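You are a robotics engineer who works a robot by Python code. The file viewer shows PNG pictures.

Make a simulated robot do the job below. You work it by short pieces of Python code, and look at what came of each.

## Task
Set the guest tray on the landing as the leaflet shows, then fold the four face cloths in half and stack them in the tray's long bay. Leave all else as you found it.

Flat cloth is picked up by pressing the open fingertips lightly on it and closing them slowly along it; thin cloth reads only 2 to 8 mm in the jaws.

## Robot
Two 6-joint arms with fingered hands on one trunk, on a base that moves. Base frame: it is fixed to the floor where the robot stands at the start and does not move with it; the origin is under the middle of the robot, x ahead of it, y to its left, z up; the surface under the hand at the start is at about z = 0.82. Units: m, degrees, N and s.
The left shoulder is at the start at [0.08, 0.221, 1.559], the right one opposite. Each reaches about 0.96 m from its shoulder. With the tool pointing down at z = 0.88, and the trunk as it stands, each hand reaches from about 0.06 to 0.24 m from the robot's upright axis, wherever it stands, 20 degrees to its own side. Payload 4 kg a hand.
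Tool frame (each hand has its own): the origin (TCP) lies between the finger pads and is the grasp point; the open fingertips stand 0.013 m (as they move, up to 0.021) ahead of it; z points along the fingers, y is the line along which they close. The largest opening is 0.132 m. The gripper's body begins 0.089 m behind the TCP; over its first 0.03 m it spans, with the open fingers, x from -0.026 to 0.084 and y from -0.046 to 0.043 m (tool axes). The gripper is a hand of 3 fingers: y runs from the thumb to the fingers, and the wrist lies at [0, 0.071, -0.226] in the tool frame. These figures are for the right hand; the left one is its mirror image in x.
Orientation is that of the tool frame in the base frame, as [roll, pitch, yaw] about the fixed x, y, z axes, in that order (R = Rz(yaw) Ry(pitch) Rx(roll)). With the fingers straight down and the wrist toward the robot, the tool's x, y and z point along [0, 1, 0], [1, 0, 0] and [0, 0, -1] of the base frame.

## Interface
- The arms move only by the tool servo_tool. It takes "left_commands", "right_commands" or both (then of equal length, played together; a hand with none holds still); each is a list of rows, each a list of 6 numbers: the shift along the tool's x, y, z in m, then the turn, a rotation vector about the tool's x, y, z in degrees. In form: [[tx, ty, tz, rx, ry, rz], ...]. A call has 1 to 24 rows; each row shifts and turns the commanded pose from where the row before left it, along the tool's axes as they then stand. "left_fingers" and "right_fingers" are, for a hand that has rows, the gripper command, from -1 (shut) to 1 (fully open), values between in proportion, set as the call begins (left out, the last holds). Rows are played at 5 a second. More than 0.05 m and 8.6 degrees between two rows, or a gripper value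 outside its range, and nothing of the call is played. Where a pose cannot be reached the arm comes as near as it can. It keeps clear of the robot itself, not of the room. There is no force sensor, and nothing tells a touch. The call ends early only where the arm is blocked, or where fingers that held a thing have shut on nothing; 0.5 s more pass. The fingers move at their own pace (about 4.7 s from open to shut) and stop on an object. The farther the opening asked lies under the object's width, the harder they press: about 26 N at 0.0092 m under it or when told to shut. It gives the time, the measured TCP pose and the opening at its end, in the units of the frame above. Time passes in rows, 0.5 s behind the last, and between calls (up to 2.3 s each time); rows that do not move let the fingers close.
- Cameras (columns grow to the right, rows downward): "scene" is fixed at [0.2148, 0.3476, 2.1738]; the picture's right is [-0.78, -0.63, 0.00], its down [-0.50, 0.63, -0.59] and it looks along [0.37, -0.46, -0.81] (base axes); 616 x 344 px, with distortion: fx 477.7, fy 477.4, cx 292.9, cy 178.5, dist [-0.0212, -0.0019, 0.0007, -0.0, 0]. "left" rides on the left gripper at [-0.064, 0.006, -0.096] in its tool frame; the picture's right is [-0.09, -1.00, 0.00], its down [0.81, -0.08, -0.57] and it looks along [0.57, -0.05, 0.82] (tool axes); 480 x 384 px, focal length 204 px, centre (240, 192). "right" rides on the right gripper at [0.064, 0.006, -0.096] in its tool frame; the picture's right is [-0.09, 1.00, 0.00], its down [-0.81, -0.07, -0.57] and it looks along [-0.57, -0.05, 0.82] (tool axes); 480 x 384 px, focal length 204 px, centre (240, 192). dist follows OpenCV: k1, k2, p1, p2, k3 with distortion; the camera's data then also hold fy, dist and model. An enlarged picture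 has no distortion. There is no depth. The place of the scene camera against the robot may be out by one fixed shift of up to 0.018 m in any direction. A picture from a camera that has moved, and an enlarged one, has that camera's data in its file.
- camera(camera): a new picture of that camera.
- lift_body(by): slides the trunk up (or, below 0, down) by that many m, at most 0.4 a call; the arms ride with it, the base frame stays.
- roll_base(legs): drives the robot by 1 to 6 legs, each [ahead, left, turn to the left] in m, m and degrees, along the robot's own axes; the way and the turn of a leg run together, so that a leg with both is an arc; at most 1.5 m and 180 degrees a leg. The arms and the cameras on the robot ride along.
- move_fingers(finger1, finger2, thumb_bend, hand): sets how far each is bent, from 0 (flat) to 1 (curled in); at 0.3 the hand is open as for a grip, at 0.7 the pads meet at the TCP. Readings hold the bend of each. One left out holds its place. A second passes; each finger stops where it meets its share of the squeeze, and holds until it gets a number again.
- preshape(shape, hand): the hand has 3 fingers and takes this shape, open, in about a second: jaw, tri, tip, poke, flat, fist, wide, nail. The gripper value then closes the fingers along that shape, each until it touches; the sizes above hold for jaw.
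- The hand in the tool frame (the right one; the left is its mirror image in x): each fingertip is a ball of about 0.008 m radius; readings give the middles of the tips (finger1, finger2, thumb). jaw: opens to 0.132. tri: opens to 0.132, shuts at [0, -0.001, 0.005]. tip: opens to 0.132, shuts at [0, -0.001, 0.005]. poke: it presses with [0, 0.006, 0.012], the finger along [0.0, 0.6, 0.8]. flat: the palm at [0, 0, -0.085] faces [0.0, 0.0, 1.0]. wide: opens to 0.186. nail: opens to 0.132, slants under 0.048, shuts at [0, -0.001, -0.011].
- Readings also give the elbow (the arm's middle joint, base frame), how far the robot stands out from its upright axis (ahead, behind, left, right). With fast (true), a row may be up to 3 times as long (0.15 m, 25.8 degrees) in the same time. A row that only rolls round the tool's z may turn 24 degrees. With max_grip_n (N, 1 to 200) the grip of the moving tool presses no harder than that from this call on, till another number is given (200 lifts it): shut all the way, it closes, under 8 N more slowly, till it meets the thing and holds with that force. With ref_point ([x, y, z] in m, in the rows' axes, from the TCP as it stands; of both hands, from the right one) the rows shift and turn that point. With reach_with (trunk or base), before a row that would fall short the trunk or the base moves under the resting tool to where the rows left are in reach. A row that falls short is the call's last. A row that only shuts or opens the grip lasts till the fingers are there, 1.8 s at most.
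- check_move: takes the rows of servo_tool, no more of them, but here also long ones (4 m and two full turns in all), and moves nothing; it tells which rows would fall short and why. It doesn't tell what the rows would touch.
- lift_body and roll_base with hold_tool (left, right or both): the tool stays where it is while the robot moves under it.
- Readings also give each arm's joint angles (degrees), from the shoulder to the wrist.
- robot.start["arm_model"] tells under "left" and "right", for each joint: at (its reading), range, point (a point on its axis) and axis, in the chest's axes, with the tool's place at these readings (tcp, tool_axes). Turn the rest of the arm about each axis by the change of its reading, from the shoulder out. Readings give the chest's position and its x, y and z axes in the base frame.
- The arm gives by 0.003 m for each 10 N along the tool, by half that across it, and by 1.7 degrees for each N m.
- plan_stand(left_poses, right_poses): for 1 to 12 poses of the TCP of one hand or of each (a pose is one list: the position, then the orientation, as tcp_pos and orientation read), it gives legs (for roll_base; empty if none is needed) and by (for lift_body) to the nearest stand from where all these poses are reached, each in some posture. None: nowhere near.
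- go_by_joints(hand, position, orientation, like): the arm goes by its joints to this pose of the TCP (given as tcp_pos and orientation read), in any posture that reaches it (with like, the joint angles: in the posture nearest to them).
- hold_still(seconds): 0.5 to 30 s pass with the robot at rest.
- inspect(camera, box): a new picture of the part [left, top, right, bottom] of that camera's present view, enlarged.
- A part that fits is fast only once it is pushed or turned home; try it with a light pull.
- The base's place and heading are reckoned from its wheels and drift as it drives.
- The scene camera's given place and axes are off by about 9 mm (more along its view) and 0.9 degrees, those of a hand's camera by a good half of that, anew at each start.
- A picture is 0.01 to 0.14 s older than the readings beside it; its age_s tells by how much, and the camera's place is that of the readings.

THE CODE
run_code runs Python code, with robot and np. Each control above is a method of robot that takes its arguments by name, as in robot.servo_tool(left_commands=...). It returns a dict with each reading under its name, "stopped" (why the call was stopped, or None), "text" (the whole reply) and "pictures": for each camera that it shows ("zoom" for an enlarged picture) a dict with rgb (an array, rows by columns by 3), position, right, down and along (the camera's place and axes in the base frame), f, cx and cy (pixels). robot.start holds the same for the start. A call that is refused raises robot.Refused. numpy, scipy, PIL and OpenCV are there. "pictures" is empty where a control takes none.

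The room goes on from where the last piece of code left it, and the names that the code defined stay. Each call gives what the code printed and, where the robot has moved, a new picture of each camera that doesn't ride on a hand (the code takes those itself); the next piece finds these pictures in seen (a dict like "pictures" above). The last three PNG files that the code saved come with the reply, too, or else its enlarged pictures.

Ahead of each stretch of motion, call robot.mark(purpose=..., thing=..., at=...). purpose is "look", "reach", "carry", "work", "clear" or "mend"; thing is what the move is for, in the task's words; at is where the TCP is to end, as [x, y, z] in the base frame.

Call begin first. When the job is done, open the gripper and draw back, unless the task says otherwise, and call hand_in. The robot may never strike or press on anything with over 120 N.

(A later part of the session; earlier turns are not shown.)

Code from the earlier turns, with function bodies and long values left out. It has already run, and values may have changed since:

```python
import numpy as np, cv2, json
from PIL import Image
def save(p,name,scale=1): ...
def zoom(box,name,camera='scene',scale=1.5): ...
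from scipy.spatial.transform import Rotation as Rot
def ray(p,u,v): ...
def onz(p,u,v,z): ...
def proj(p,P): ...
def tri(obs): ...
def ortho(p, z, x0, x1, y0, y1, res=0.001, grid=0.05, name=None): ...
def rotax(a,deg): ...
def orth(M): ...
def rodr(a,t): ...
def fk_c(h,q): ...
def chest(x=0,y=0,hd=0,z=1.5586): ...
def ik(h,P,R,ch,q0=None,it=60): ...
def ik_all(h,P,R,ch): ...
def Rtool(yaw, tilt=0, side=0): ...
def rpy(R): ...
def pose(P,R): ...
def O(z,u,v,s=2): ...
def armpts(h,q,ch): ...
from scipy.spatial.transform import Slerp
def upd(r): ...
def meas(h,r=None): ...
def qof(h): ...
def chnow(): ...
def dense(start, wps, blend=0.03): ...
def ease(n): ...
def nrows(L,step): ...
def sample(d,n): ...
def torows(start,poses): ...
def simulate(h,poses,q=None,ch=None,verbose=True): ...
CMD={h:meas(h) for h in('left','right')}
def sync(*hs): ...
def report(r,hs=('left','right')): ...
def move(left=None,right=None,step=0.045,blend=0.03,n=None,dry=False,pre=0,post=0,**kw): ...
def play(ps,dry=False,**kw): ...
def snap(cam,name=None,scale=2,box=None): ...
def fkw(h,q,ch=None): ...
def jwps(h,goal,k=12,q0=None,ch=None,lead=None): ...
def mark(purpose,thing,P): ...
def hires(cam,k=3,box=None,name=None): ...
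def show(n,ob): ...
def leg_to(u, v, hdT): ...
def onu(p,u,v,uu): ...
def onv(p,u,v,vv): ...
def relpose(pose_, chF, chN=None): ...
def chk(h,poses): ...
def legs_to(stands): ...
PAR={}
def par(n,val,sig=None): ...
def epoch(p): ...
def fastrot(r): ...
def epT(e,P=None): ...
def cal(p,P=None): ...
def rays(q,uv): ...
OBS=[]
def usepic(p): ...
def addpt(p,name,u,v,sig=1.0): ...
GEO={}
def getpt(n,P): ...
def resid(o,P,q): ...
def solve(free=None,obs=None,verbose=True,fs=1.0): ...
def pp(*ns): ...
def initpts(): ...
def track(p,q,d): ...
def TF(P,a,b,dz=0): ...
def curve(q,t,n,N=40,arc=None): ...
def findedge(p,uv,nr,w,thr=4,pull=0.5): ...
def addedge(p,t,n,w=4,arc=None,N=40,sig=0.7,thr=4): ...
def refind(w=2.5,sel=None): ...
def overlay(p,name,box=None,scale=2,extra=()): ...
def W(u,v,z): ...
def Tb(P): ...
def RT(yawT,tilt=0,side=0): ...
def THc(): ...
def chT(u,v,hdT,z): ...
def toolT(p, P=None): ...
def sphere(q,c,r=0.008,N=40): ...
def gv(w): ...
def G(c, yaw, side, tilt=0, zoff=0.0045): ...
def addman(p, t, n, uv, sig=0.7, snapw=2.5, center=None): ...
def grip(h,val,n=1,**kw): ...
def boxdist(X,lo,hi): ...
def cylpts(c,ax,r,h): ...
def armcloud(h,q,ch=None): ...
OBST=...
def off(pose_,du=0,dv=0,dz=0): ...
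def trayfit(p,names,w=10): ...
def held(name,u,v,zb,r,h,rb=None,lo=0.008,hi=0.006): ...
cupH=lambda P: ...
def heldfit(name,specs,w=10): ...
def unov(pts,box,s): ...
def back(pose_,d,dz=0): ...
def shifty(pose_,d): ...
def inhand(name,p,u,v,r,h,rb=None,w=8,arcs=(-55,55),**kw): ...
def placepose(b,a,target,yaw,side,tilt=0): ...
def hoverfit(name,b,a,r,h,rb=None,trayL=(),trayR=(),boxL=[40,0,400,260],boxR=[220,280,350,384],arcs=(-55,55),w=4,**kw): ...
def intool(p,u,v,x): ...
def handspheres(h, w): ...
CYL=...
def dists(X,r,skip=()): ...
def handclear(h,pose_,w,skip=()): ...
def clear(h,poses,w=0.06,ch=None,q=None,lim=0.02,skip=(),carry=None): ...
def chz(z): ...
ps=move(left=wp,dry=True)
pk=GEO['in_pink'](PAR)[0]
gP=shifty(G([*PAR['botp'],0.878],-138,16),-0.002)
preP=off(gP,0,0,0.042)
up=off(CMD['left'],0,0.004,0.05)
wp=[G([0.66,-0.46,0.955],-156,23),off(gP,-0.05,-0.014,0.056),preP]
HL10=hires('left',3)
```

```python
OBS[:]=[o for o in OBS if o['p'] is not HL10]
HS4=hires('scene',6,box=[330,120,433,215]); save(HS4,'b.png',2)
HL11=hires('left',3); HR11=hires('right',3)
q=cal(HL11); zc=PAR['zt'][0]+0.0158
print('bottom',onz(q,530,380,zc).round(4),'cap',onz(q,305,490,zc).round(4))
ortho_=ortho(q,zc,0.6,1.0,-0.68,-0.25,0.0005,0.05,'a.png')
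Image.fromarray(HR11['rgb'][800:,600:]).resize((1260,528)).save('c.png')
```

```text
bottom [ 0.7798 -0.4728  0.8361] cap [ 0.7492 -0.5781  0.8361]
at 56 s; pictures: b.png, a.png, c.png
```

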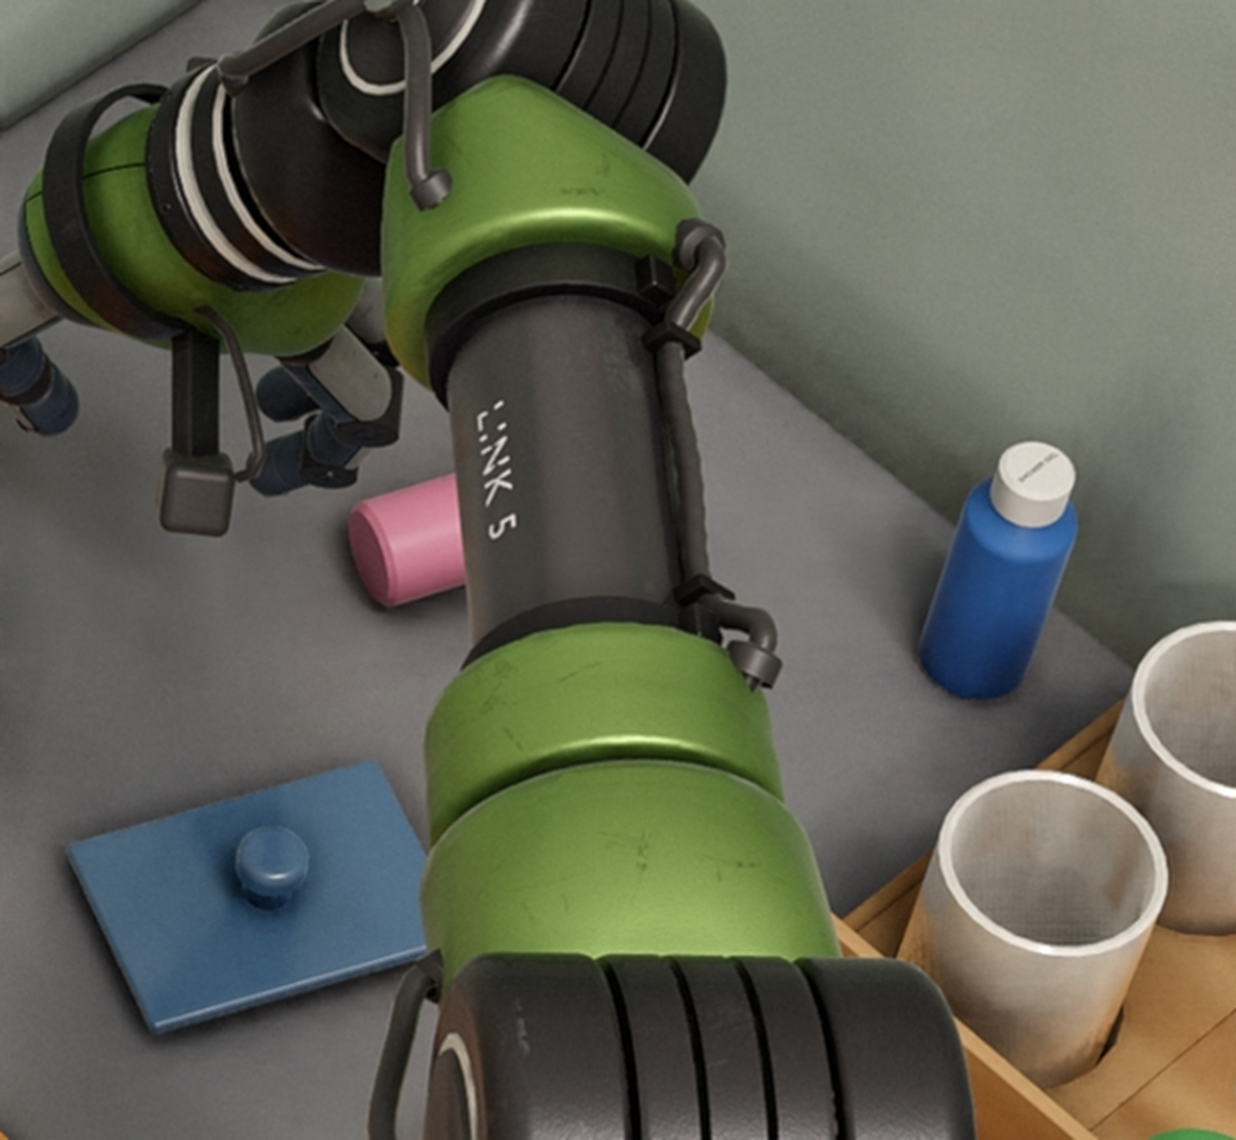

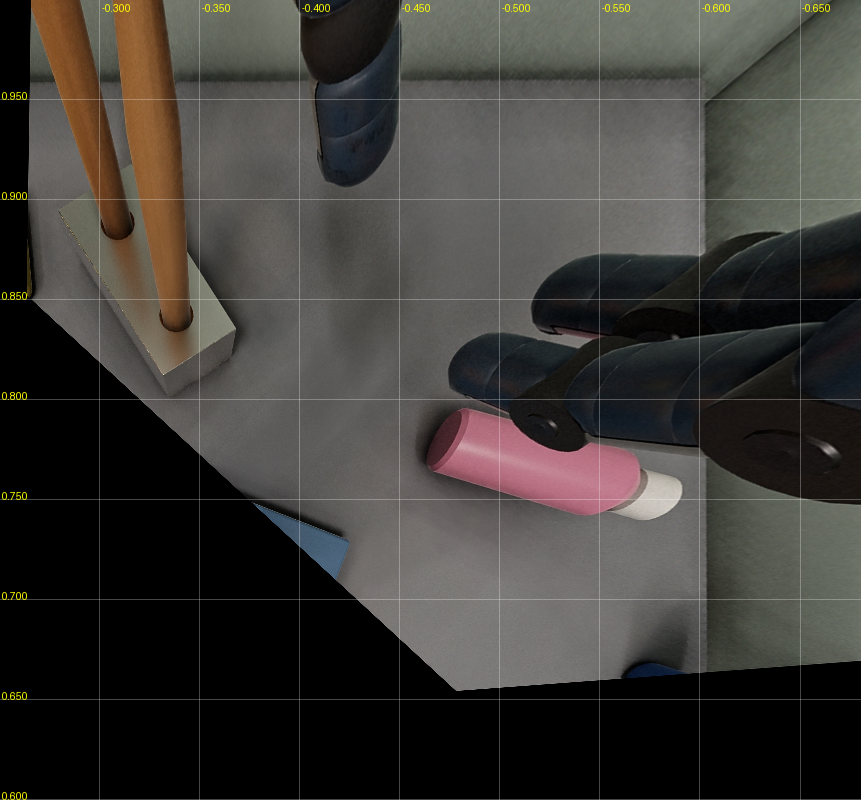

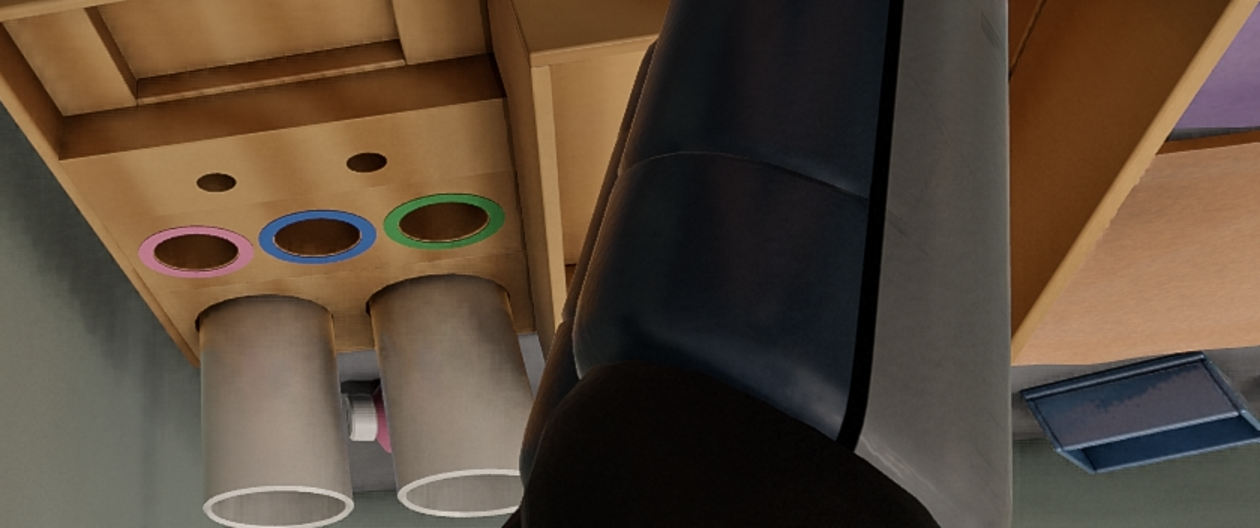

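```python
HL12=hires('left',4,box=[60,90,220,200]); save(HL12,'a.png',2)
HS5=hires('scene',6,box=[330,130,433,190]); save(HS5,'b.png',2)
HR12=hires('right',6,box=[240,335,320,384]); save(HR12,'c.png',2)
print(np.abs(HL10['rgb'][300:540,260:580].astype(float)-HL11['rgb'][300:540,260:580]).mean())
```

```text
2.7556770833333335
at 56 s; pictures: a.png, b.png, c.png
```

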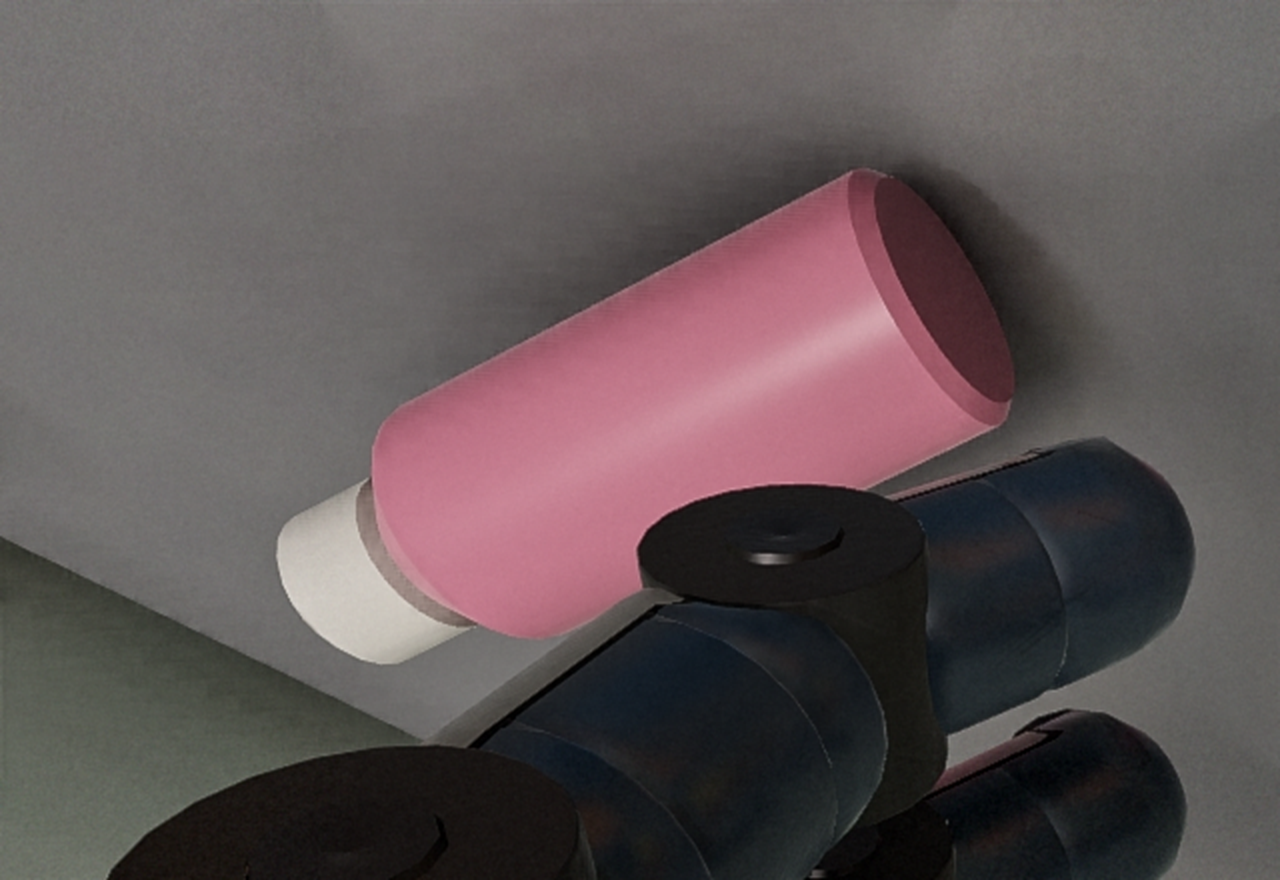

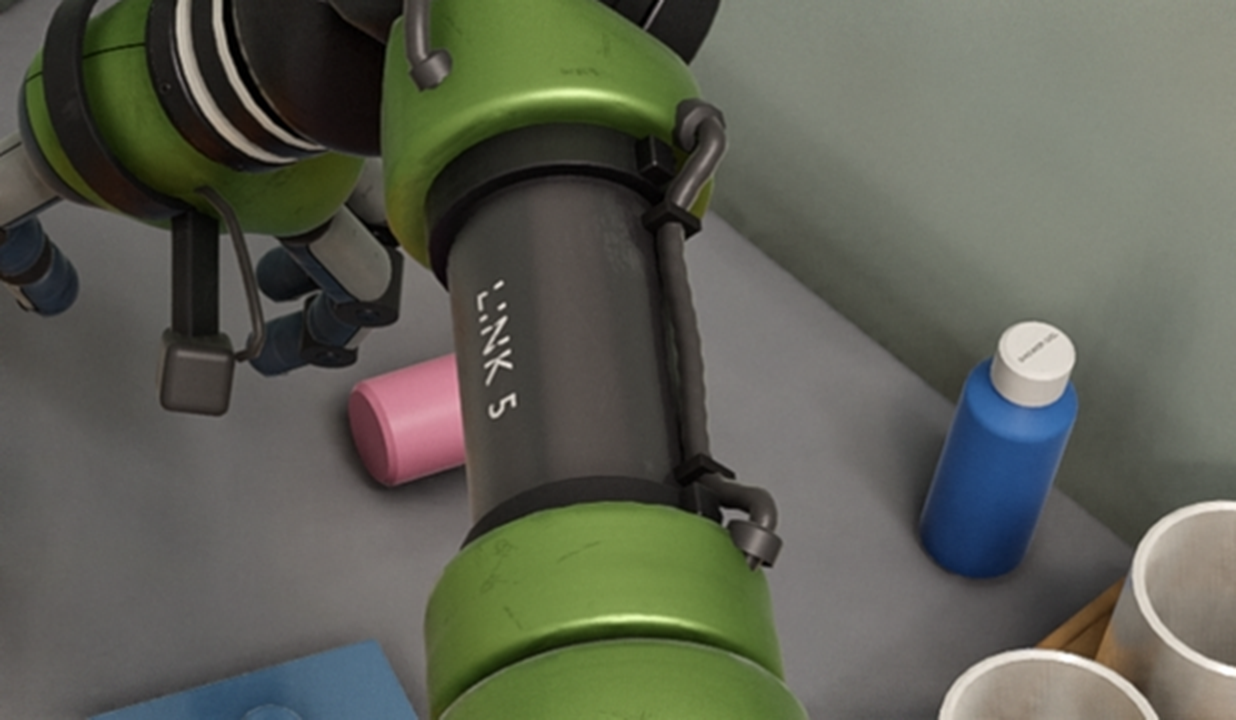

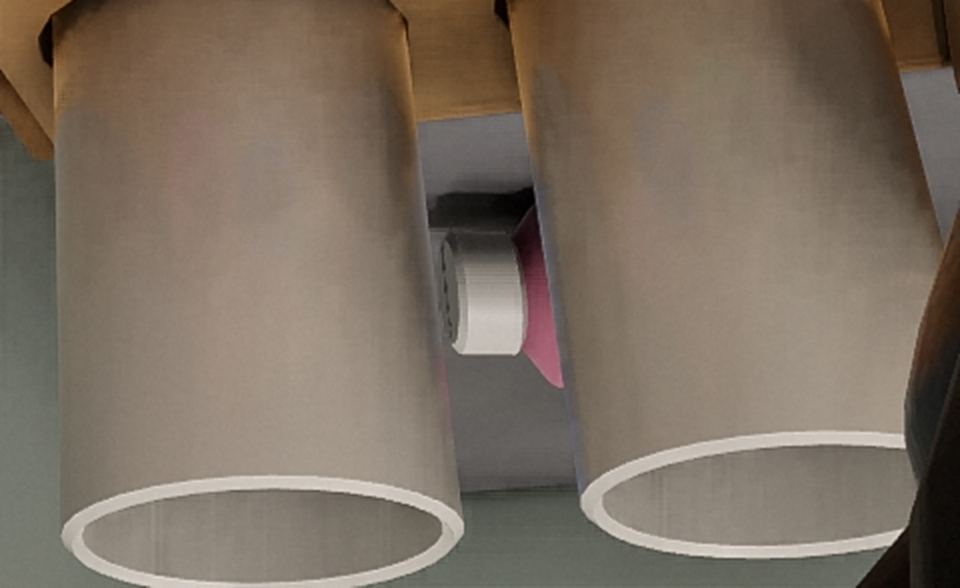

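```python
def lying(name,u,v,az,z):
    PAR.pop(name,None); par(name,[u,v,np.radians(az),z],[0.01,0.01,0.2,0.002])
    ax=lambda P:np.array([np.cos(P[name][2]),np.sin(P[name][2]),0]); b=lambda P:np.array([P[name][0],P[name][1],P[name][3]])
    GEO[name+'_cyl']=lambda P:(b(P)+0.004*ax(P),b(P)+0.064*ax(P),P['botd'][0]); GEO[name+'_b']=b; GEO[name+'_t']=lambda P:b(P)+0.0885*ax(P)
lying('lie',0.78,-0.474,-105,PAR['zt'][0]+0.0158)
half=lambda pts:[((x+0.5)/2-0.5,(y+0.5)/2-0.5) for x,y in pts]
addman(HL12,'cyl','lie_cyl',half([(420,396),(520,345),(620,293),(720,240),(820,188),(880,485),(940,455),(990,430),(590,622)]),snapw=0,sig=1.5)
addpt(HL12,'lie_b',*half([(944,290)])[0],2); addpt(HS5,'lie_b',*half([(368,438)])[0],2); addpt(HR12,'lie_t',*half([(446,290)])[0],2)
solve(['lie'],[o for o in OBS if o['n'].startswith('lie')]); pp('lie'); print(GEO['lie_t'](PAR))
OBS[:]=[o for o in OBS if not o['n'].startswith('lie')]
CYL.pop('botp',None); OBST['holder']=([0.80,-0.368,0.8],[0.90,-0.285,0.852])
az=np.degrees(PAR['lie'][2]); ctr=GEO['lie_b'](PAR)+0.036*np.array([np.cos(PAR['lie'][2]),np.sin(PAR['lie'][2]),0]); print(ctr,az)
for side in(25,30,35):
    g=shifty(G(ctr+[0,0,0.0015],az-90,side),-0.002); row=[]
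    for z in(1.33,1.30,1.28):
        q,e=ik('left',*g,chz(z),[4,53,37,-10,-55,-140]); row.append(q.round(0).tolist() if e<1e-3 else None)
    print(side,{k:round(v,3) for k,v in handclear('left',g,0.055).items() if v<0.03},row)
for (u,v) in((0.66,-0.10),(0.66,-0.05),(0.62,-0.08)):
  for d in(95,110,125):
    c=np.array([u,v,0.844]); g1=G(c,d+90,30); g2=G(c,d+90,-52); row=[]
    for g in(g1,g2):
        q,e=ik('left',*g,chz(1.30),[20,20,90,-30,-70,-130]); row.append(q.round(0).tolist() if e<1e-3 else None)
    print(u,v,d,row,Tb(armpts('left',q,chz(1.30))[0][[2,4]]).round(2).tolist())
```

```text
iters 12 bad []
lie [0.7805, -0.4724, -1.8661, 0.836] sd [0.3, 0.6, 7.1, 0.6]
[ 0.75477902 -0.55703416  0.83596587]
[ 0.77005855 -0.50680682  0.83596587] -106.92014154968166
25 {'table': -0.0} [None, [6.0, 57.0, 25.0, 5.0, -37.0, -152.0], [6.0, 55.0, 33.0, 5.0, -42.0, -151.0]]
30 {'table': -0.001} [None, [7.0, 55.0, 29.0, 13.0, -36.0, -155.0], [7.0, 53.0, 35.0, 11.0, -41.0, -153.0]]
35 {'table': -0.002, 'holder': 0.024} [None, [9.0, 53.0, 30.0, 21.0, -35.0, -159.0], [9.0, 51.0, 37.0, 18.0, -39.0, -157.0]]
0.66 -0.1 95 [[42.0, 1.0, 116.0, 18.0, -71.0, -159.0], [6.0, 19.0, 81.0, -62.0, -92.0, -164.0]] [[0.34, -0.07, 0.96], [0.61, -0.29, 0.99]]
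0.66 -0.1 110 [[37.0, -3.0, 119.0, 3.0, -68.0, -141.0], [9.0, 27.0, 70.0, -63.0, -101.0, -155.0]] [[0.38, -0.09, 0.98], [0.66, -0.29, 0.99]]
0.66 -0.1 125 [[32.0, -4.0, 121.0, -14.0, -70.0, -122.0], [12.0, 34.0, 58.0, -61.0, -109.0, -145.0]] [[0.42, -0.1, 1.01], [0.71, -0.29, 0.99]]
0.66 -0.05 95 [[50.0, 1.0, 115.0, 23.0, -74.0, -166.0], [11.0, 15.0, 88.0, -61.0, -89.0, -168.0]] [[0.32, -0.05, 0.95], [0.61, -0.24, 0.99]]
0.66 -0.05 110 [[46.0, -3.0, 120.0, 9.0, -69.0, -149.0], [13.0, 22.0, 77.0, -63.0, -99.0, -159.0]] [[0.36, -0.06, 0.97], [0.66, -0.24, 0.99]]
0.66 -0.05 125 [[41.0, -6.0, 122.0, -7.0, -69.0, -130.0], [16.0, 29.0, 66.0, -62.0, -107.0, -150.0]] [[0.4, -0.07, 0.99], [0.71, -0.24, 0.99]]
0.62 -0.08 95 [[45.0, -5.0, 122.0, 20.0, -72.0, -162.0], [5.0, 13.0, 91.0, -62.0, -95.0, -166.0]] [[0.3, -0.05, 0.94], [0.57, -0.27, 0.99]]
0.62 -0.08 110 [[40.0, -9.0, 126.0, 5.0, -68.0, -144.0], [8.0, 19.0, 81.0, -64.0, -104.0, -158.0]] [[0.34, -0.07, 0.96], [0.62, -0.27, 0.99]]
0.62 -0.08 125 [[34.0, -11.0, 128.0, -12.0, -70.0, -124.0], [12.0, 26.0, 72.0, -63.0, -112.0, -150.0]] [[0.38, -0.08, 0.98], [0.67, -0.27, 0.99]]
at 56 s; pictures: none, as the robot has not moved
```

```python
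sync('left')
g1=shifty(G(ctr+[0,0,0.002],az-90,28),-0.002); h1=off(g1,0,0,0.085)
wp=[(off(CMD['left'],-0.025,-0.045,0.005)[0],RT(-148,0,20)),h1]
ps=move(left=wp,dry=True,step=0.028); clear('left',ps['left'],w=0.056,lim=0.03)
mark('mend','pink bottle',g1[0]); move(left=wp,step=0.028,left_fingers=gv(0.056))
HL13=hires('left',3)
overlay(HL13,'a.png',scale=1,extra=[('cyl','lie_cyl')])
```

```text
rows 14
left ik err 0.0000 max dq 8 qend [   7.   55.   30.    9.  -38. -153.] qmin [   1.   48.   30.  -40.  -72. -153.] qmax [  7.  55.  46.   9. -38. -85.] elbow zmin 1.15 vmin -0.19 wrist vmin -0.422
every row is in reach
left fingertips at the last pose, as now bent (base frame): [[0.625, -0.638, 0.916], [0.614, -0.656, 0.928], [0.676, -0.678, 0.923]]
clear left {('hand', 'brushN'): (0.017, 0)}
left T [ 0.7736 -0.5054  0.9267] err mm [ 1.1  0.  -0.2] deg 0.39 w 0.0555 q [   7.   53.   34.    8.  -40. -152.]
stopped None clock 59.4 chest z 1.379
at 59 s; pictures: scene, a.png
```

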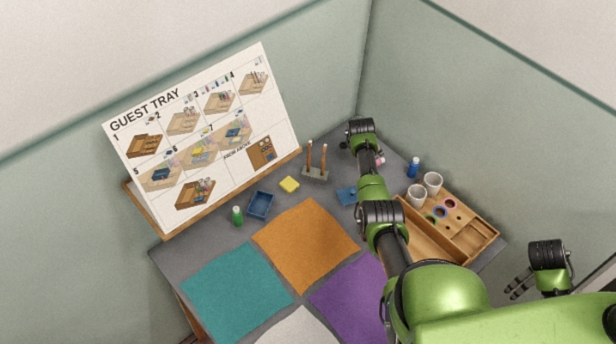

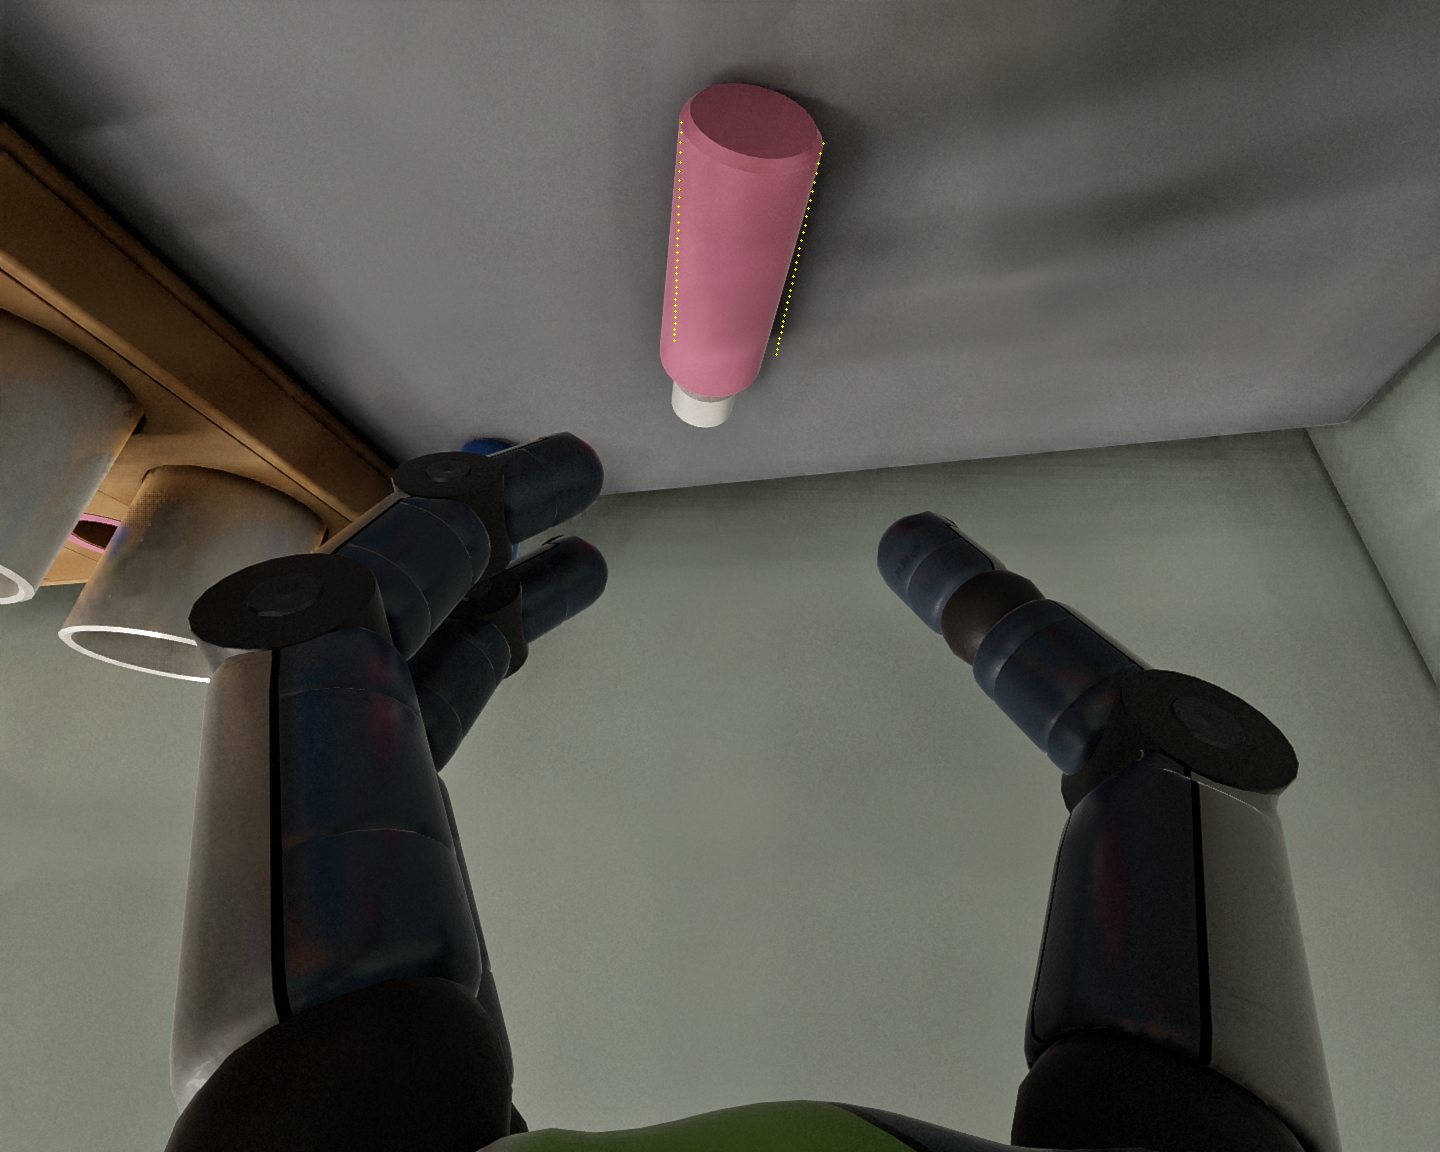

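```python
def lift(by,**kw):
    r=upd(robot.lift_body(by=by,**kw))
    for h in('left','right'):
        if kw.get('hold_tool') not in(h,'both'): CMD[h]=(CMD[h][0]+[0,0,by],CMD[h][1])
    report(r); return r
mark('mend','pink bottle',g1[0])
lift(-0.085)
a=snap('left','a.png',2)
grip('left',-1,max_grip_n=8)
b=snap('left','b.png',2)
```

```text
left T [ 0.7735 -0.5057  0.8424] err mm [ 0.9 -0.3  0.5] deg 0.39 w 0.0555 q [   7.   53.   34.    8.  -40. -152.]
right T [ 0.1443 -0.4984  0.8363] err mm [ 0.1  0.  -0.1] deg 0.00 w 0.132 q [ -16.   -9.  130.  -38. -103. -124.]
stopped None clock 61.0 chest z 1.294
left T [ 0.7729 -0.5057  0.8416] err mm [ 0.3 -0.4 -0.3] deg 0.58 w 0.0273 q [   7.   53.   34.    8.  -40. -152.]
stopped None clock 63.5 chest z 1.2942
[[-0.0117, 0.0231, 0.0049], [0.0119, 0.022, 0.0049], [0.0, -0.0208, 0.0037]] [0.61, 0.61, 0.62]
at 63 s; pictures: scene, a.png, b.png
```

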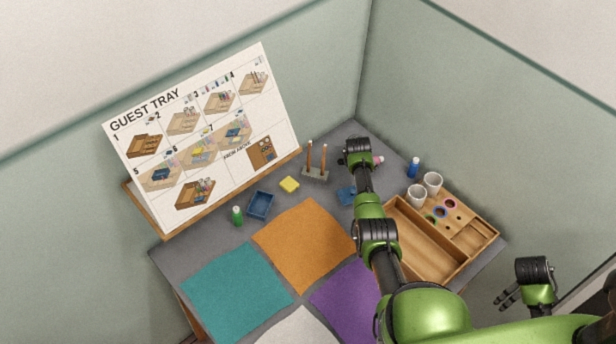

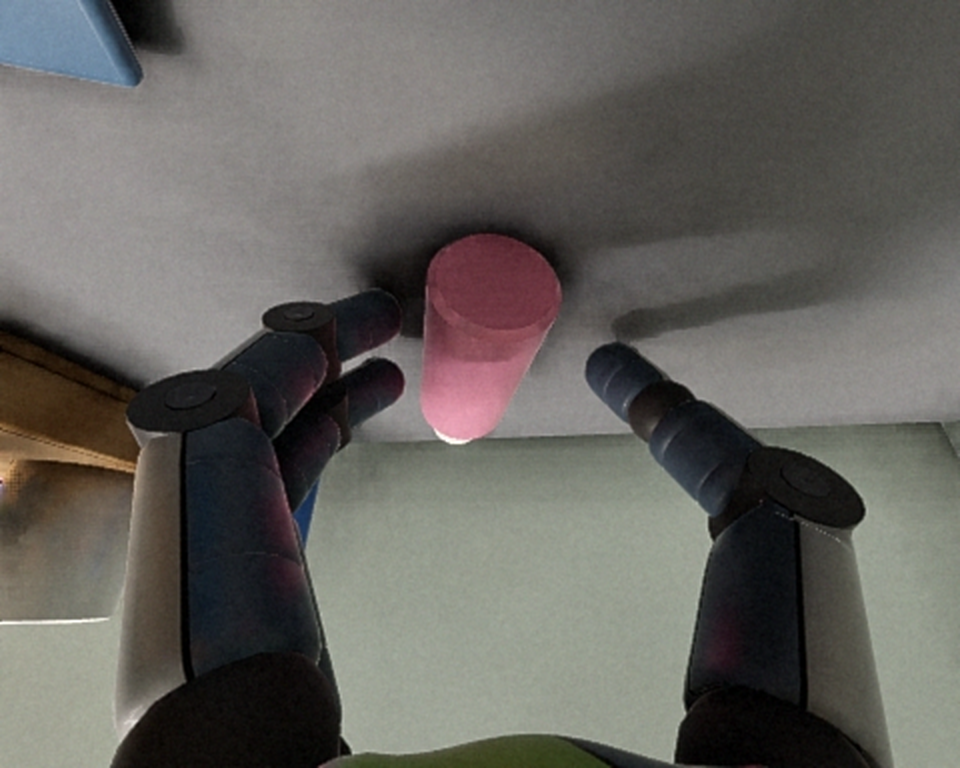

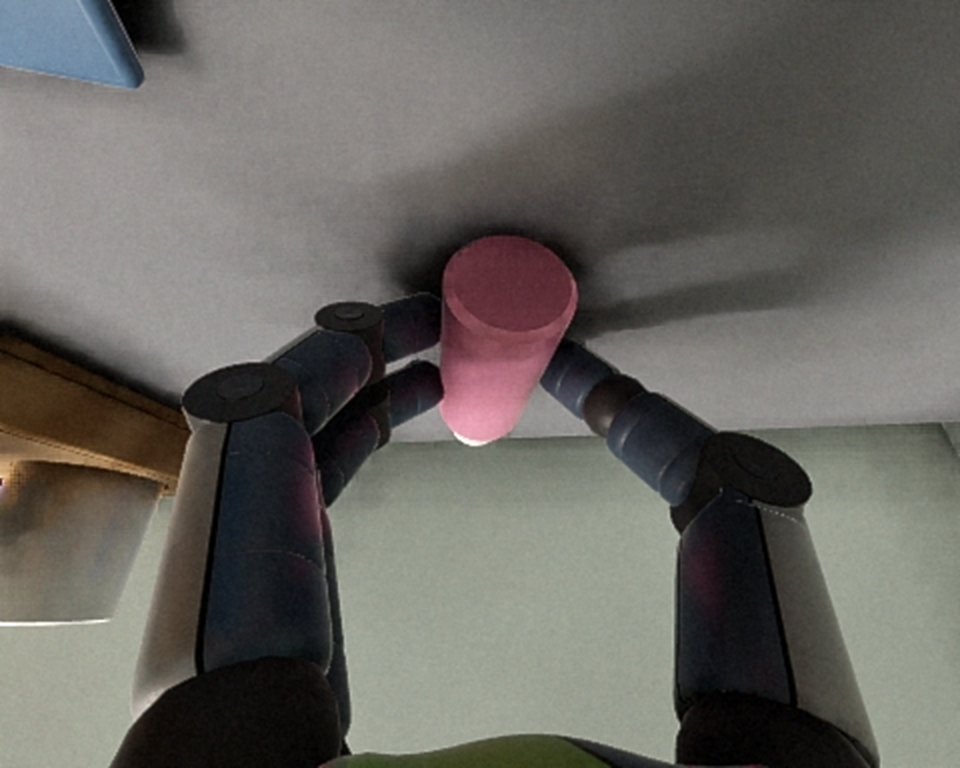

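```python
def dense(start,wps,blend=0.03):
    # waypoints may carry a third item: a slow-down factor for the stretch that ends there
    Ps=[np.array(start[0],float)]+[np.array(w[0],float) for w in wps]; Rs=[start[1]]+[w[1] for w in wps]; k=[w[2] if len(w)>2 else 1 for w in wps]
    seg=[k[i]*max(np.linalg.norm(Ps[i+1]-Ps[i]),Rot.from_matrix(Rs[i].T@Rs[i+1]).magnitude()*0.333,1e-5) for i in range(len(wps))]
    s=np.r_[0,np.cumsum(seg)]; sl=Slerp(s,Rot.from_matrix(Rs)); n=600; t=np.linspace(0,s[-1],n); at=lambda x:np.stack([np.interp(x,s,[p[j] for p in Ps]) for j in range(3)],-1)
    P=at(t)
    for i in range(1,len(Ps)-1):
        b=min(blend,0.45*seg[i-1],0.45*seg[i]); m=np.abs(t-s[i])<b; a=((t[m]-s[i]+b)/(2*b))[:,None]; P[m]=(1-a)**2*at(s[i]-b)+2*a*(1-a)*Ps[i]+a*a*at(s[i]+b)
    return t,P,sl
def slow(p,k): return (p[0],p[1],k)
def loadsph(b,a,L,r): return np.array([[*(b+a*s),r] for s in np.linspace(r*0.6,L-r*0.6,8)])
put=(W(0.66,-0.10,0.8462),RT(197,0,28))
wp=[slow(off(CMD['left'],-0.01,0.003,0.05),1.3),(W(0.70,-0.44,0.93),RT(170,0,28)),(W(0.67,-0.25,0.92),RT(188,0,28)),off(put,0,0,0.045),slow(put,2.5)]
ps=move(left=wp,dry=True,step=0.04); clear('left',ps['left'],w=0.03,lim=0.03)
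mark('mend','pink bottle',put[0]); move(left=wp,step=0.04)
b=snap('left','a.png',2); s=snap('scene','b.png',2,[240,190,380,300])
```

```text
rows 17
left ik err 0.0001 max dq 15 qend [  37.   -1.  119.    3.  -71. -144.] qmin [   6.   -1.   36.   -4.  -81. -152.] qmax [  37.   53.  123.    8.  -42. -137.] elbow zmin 0.92 vmin -0.17 wrist vmin -0.383
every row is in reach
left fingertips at the last pose, as now bent (base frame): [[0.6, -0.234, 0.835], [0.602, -0.255, 0.846], [0.644, -0.24, 0.842]]
clear left {('hand', 'table'): (0.004, 16)}
left T [ 0.6586 -0.1006  0.8453] err mm [-1.4 -0.6 -0.9] deg 0.54 w 0.0273 q [  37.   -2.  119.    4.  -70. -145.]
stopped None clock 68.0 chest z 1.2942
at 68 s; pictures: scene, a.png, b.png
```

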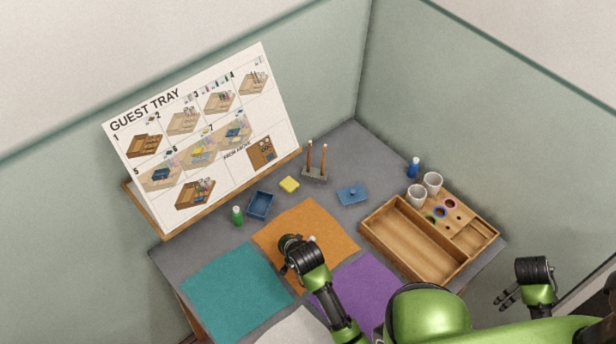

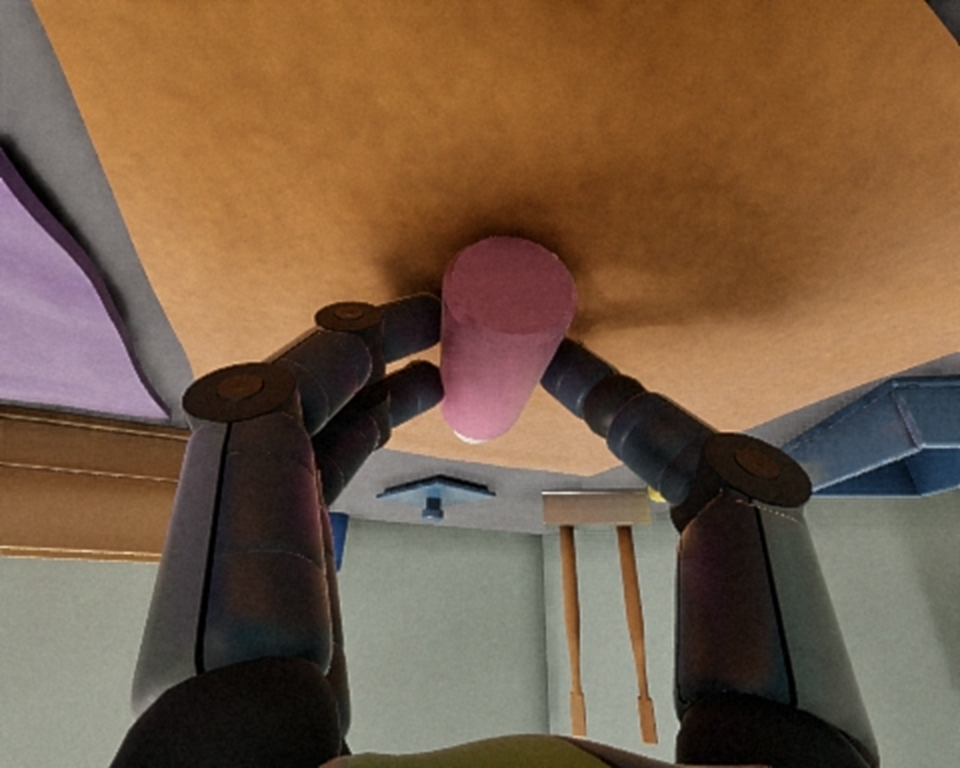

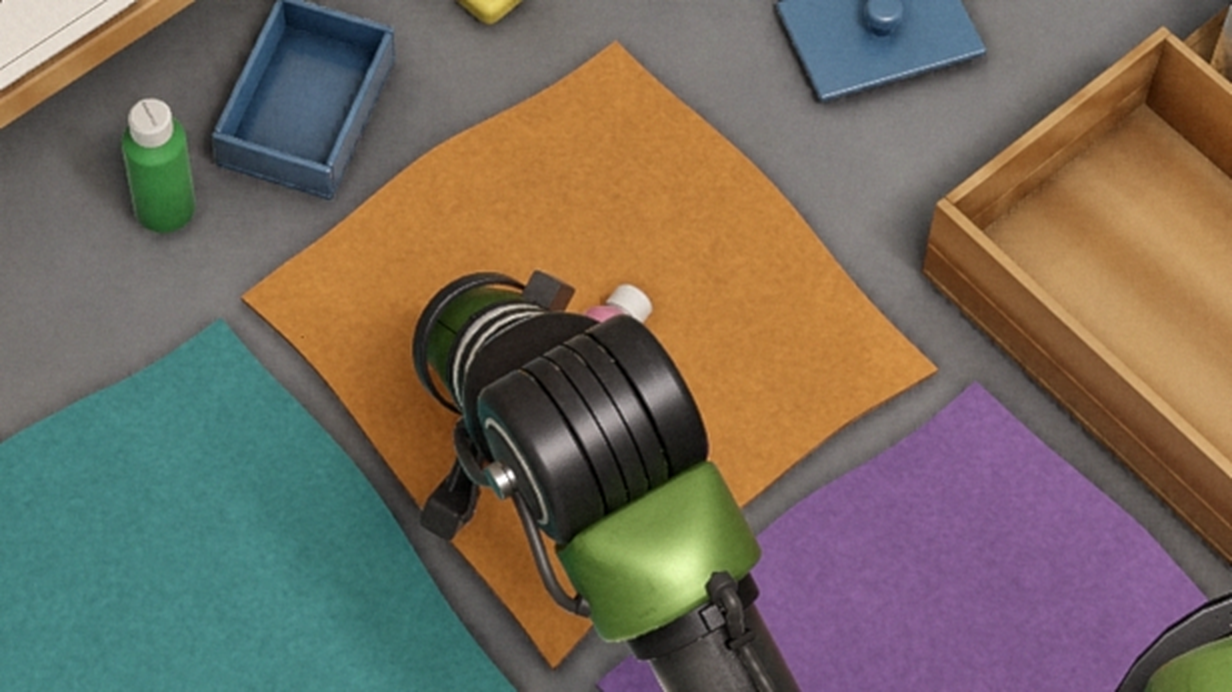

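```python
sync('left')
c=Tb(CMD['left'][0]+0.0045*CMD['left'][1][:,2]); dvec=np.array([np.cos(np.radians(103)),np.sin(np.radians(103)),0])
c2=c-0.02*dvec; c2[2]=0.8438
g2=shifty(G(c2,193,-50),0.0); h2=off(g2,0,0,0.035)
wp=[slow(off(CMD['left'],0,0,0.04),1.5),h2]
ps=move(left=wp,dry=True,step=0.04,pre=4); clear('left',ps['left'],w=0.056,lim=0.03)
mark('mend','pink bottle',g2[0]); move(left=wp,step=0.04,pre=4,left_fingers=gv(0.056))
HL14=hires('left',3,name='a.png'); HS6=hires('scene',6,box=[260,205,363,280]); save(HS6,'b.png',2)
```

```text
rows 19
left ik err 0.0000 max dq 6 qend [   6.   27.   78.  -62. -101. -163.] qmin [   6.   -1.   78.  -62. -101. -163.] qmax [  37.   27.  123.    3.  -70. -144.] elbow zmin 0.92 vmin -0.10 wrist vmin -0.310
every row is in reach
left fingertips at the last pose, as now bent (base frame): [[0.601, -0.254, 0.888], [0.602, -0.27, 0.869], [0.645, -0.262, 0.879]]
clear left {('hand', 'table'): (0.003, 3)}
left T [ 0.6642 -0.1256  0.8812] err mm [-0.3 -0.2 -0.5] deg 0.36 w 0.0552 q [   6.   26.   80.  -62. -101. -163.]
stopped None clock 73.2 chest z 1.2942
at 73 s; pictures: scene, a.png, b.png
```

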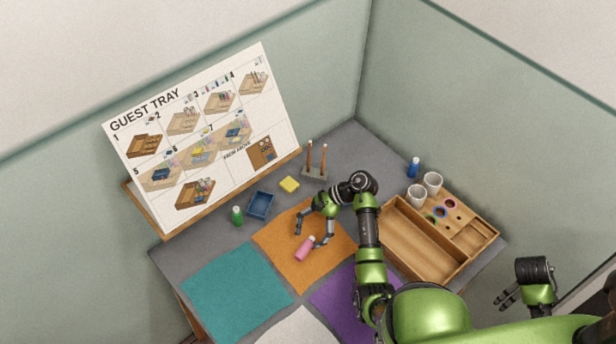

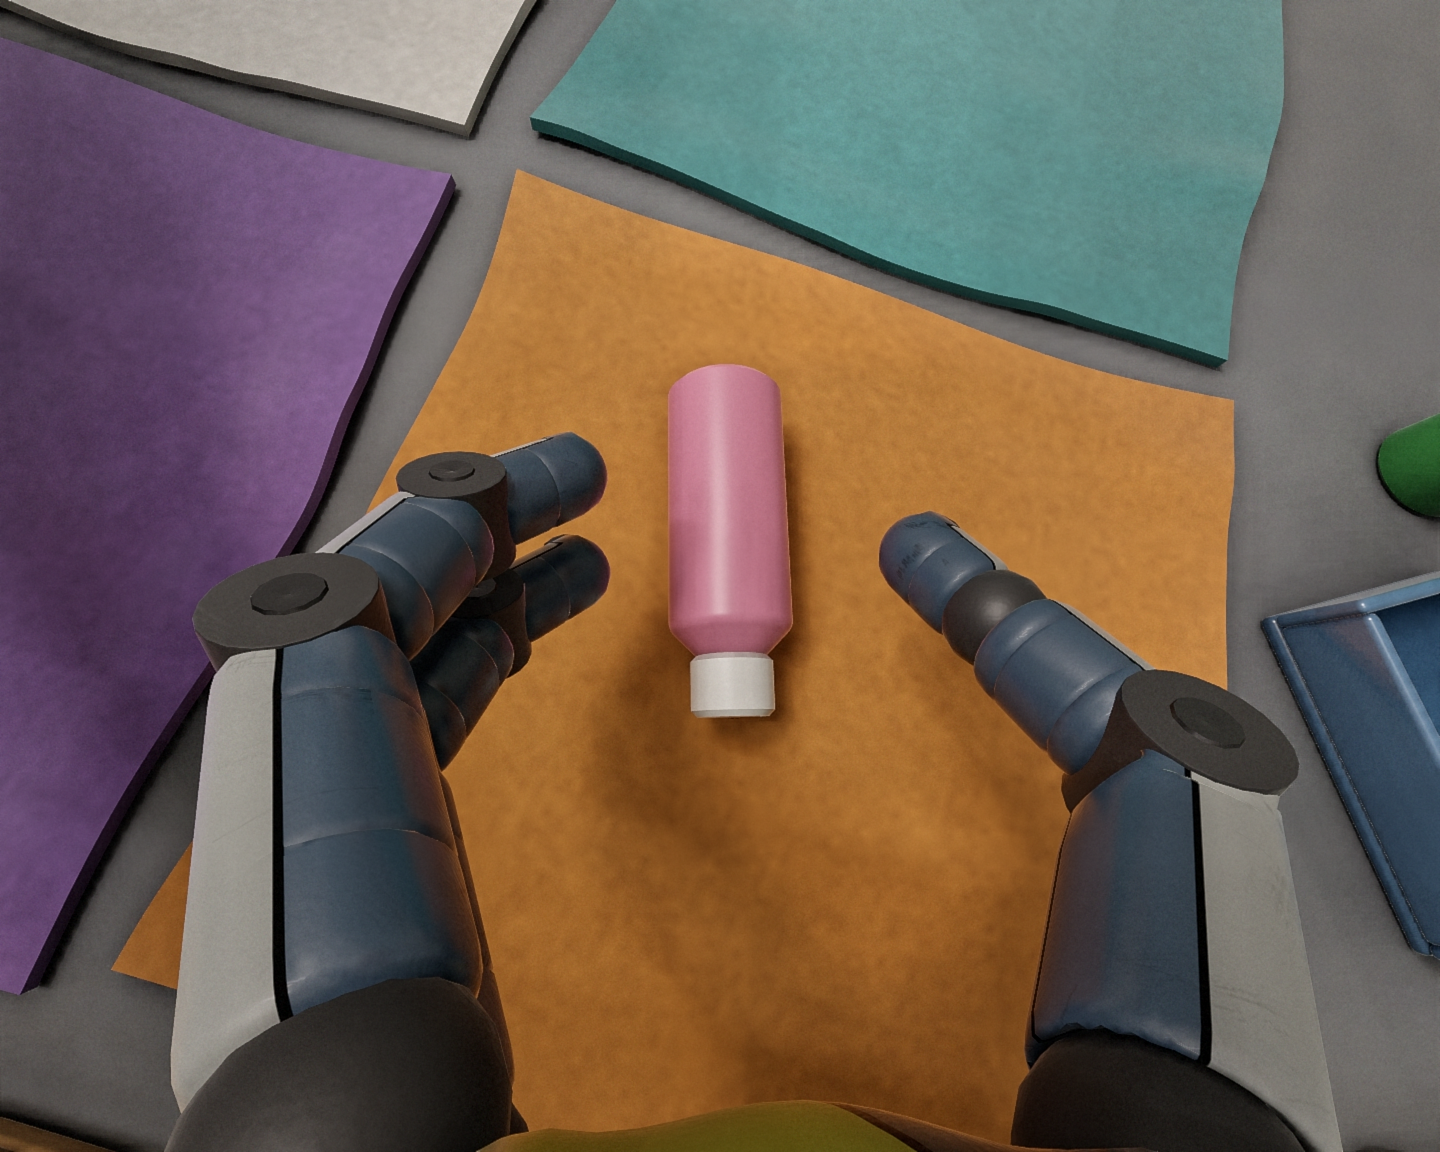

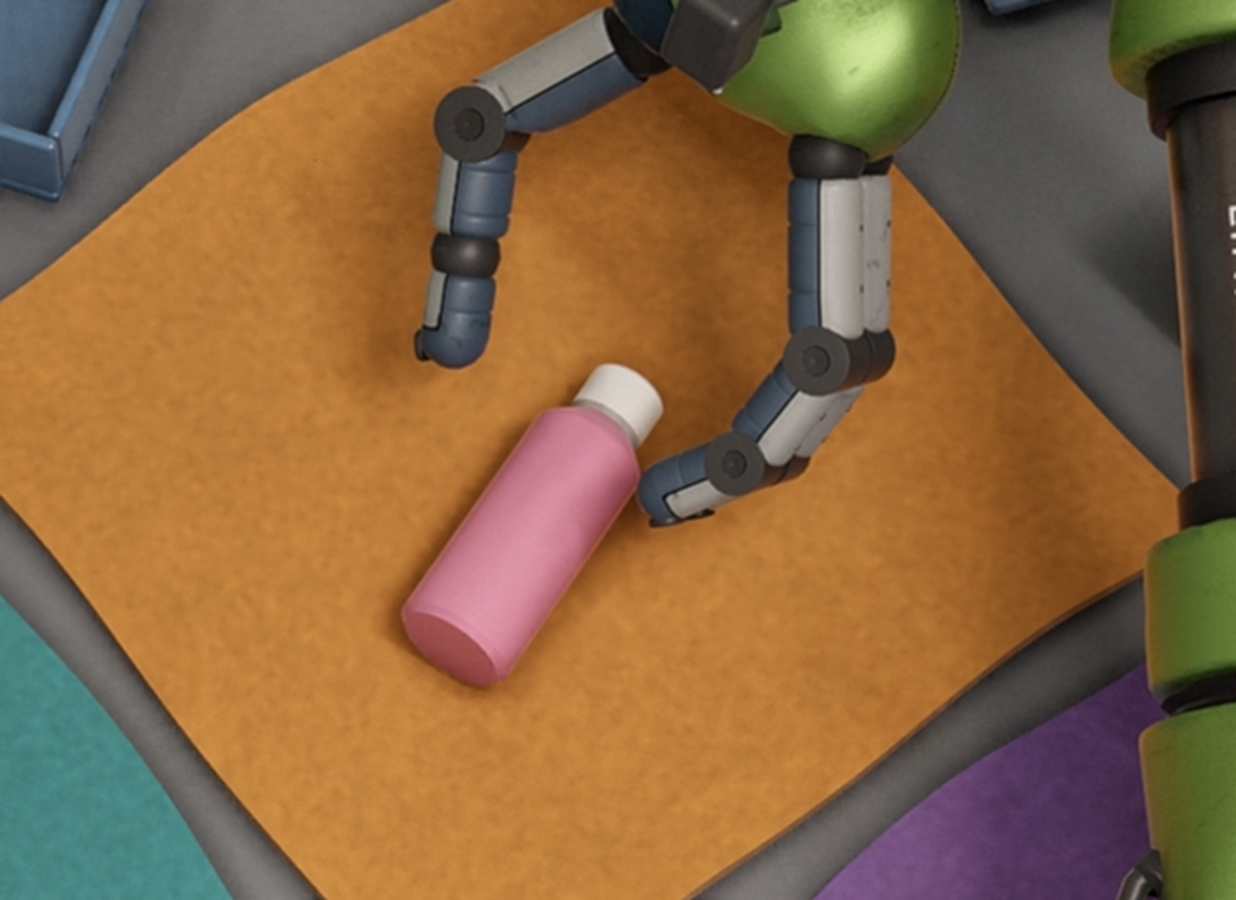

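```python
lying('lie',0.65,-0.066,-73,0.841)
addman(HL14,'cyl','lie_cyl',[(668,400),(668,480),(669,560),(669,620),(781,400),(785,480),(789,560),(792,620)],snapw=0,sig=1.5)
addman(HS6,'cyl','lie_cyl',half([(420,580),(470,508),(520,432),(530,652),(580,572),(625,503)]),snapw=0,sig=1.5)
addpt(HS6,'lie_b',*half([(452,651)])[0],1.5); addpt(HL14,'lie_t',733,713,3)
solve(['lie'],[o for o in OBS if o['n'].startswith('lie')]); pp('lie'); print(np.degrees(PAR['lie'][2]))
OBS[:]=[o for o in OBS if not o['n'].startswith('lie')]
az=np.degrees(PAR['lie'][2]); avec=np.array([np.cos(PAR['lie'][2]),np.sin(PAR['lie'][2]),0])
c2=GEO['lie_b'](PAR)+0.053*avec+[0,0,0.002]; print(c2,Tb(g2[0]))
g2=shifty(G(c2,az-90,-50),-0.001)
ps=move(left=[g2],dry=True,step=0.015)
q=cal(HL14)
for nm,(a,b) in dict(teal=((531,118),(535,131)),purple=((451,173),(455,189))).items():
    X=onz(q,*b,PAR['zt'][0]); print(nm,X.round(4),[ (z,proj(q,X+[0,0,z]).round(0).tolist()) for z in(0.004,0.005,0.006)],a)
```

```text
iters 5 bad []
lie [0.6466, -0.0685, -1.2618, 0.8413] sd [0.4, 0.5, 5.9, 1.0]
-72.29796140165678
[ 0.66269757 -0.1189857   0.84330413] [ 0.6645091  -0.12544678  0.84669254]
rows 3
left ik err 0.0000 max dq 4 qend [   7.   28.   70.  -61. -101. -155.] qmin [   7.   27.   70.  -62. -101. -160.] qmax [   7.   28.   76.  -61. -101. -155.] elbow zmin 0.98 vmin -0.10 wrist vmin -0.309
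every row is in reach
left fingertips at the last pose, as now bent (base frame): [[0.589, -0.254, 0.852], [0.59, -0.269, 0.833], [0.661, -0.256, 0.843]]
teal [0.5515 0.0228 0.8203] [(0.004, [532.0, 120.0]), (0.005, [532.0, 117.0]), (0.006, [531.0, 115.0])] (531, 118)
purple [ 0.5352 -0.0104  0.8203] [(0.004, [451.0, 179.0]), (0.005, [450.0, 176.0]), (0.006, [449.0, 173.0])] (451, 173)
at 73 s; pictures: scene
```

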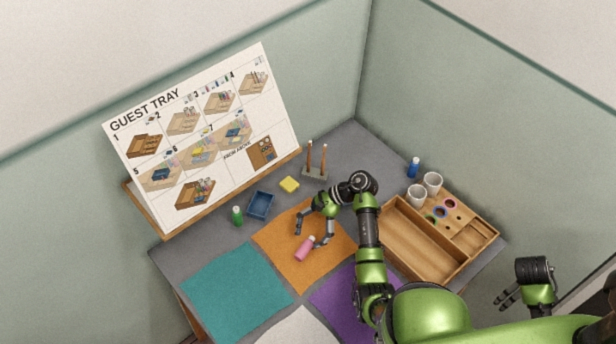

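```python
g2=off(g2,0,0,0.0012)
mark('mend','pink bottle',g2[0]); move(left=[g2],step=0.014)
grip('left',-1,max_grip_n=9)
HL15=hires('left',3,box=[130,40,360,260]); save(HL15,'a.png',1.5); s=snap('scene','b.png',2,[260,215,363,275])
```

```text
left T [ 0.6647 -0.1222  0.8471] err mm [ 0.  -0.2 -0.3] deg 0.35 w 0.0552 q [   8.   27.   71.  -61. -101. -156.]
stopped None clock 74.4 chest z 1.2942
left T [ 0.6647 -0.1221  0.8474] err mm [-0.  -0.1  0. ] deg 0.35 w 0.0255 q [   8.   27.   72.  -61. -101. -156.]
stopped None clock 76.7 chest z 1.2942
[[-0.0129, 0.0174, 0.0043], [0.0119, 0.0221, 0.0054], [0.0, -0.0216, 0.0036]] [0.64, 0.62, 0.62]
at 77 s; pictures: scene, a.png, b.png
```

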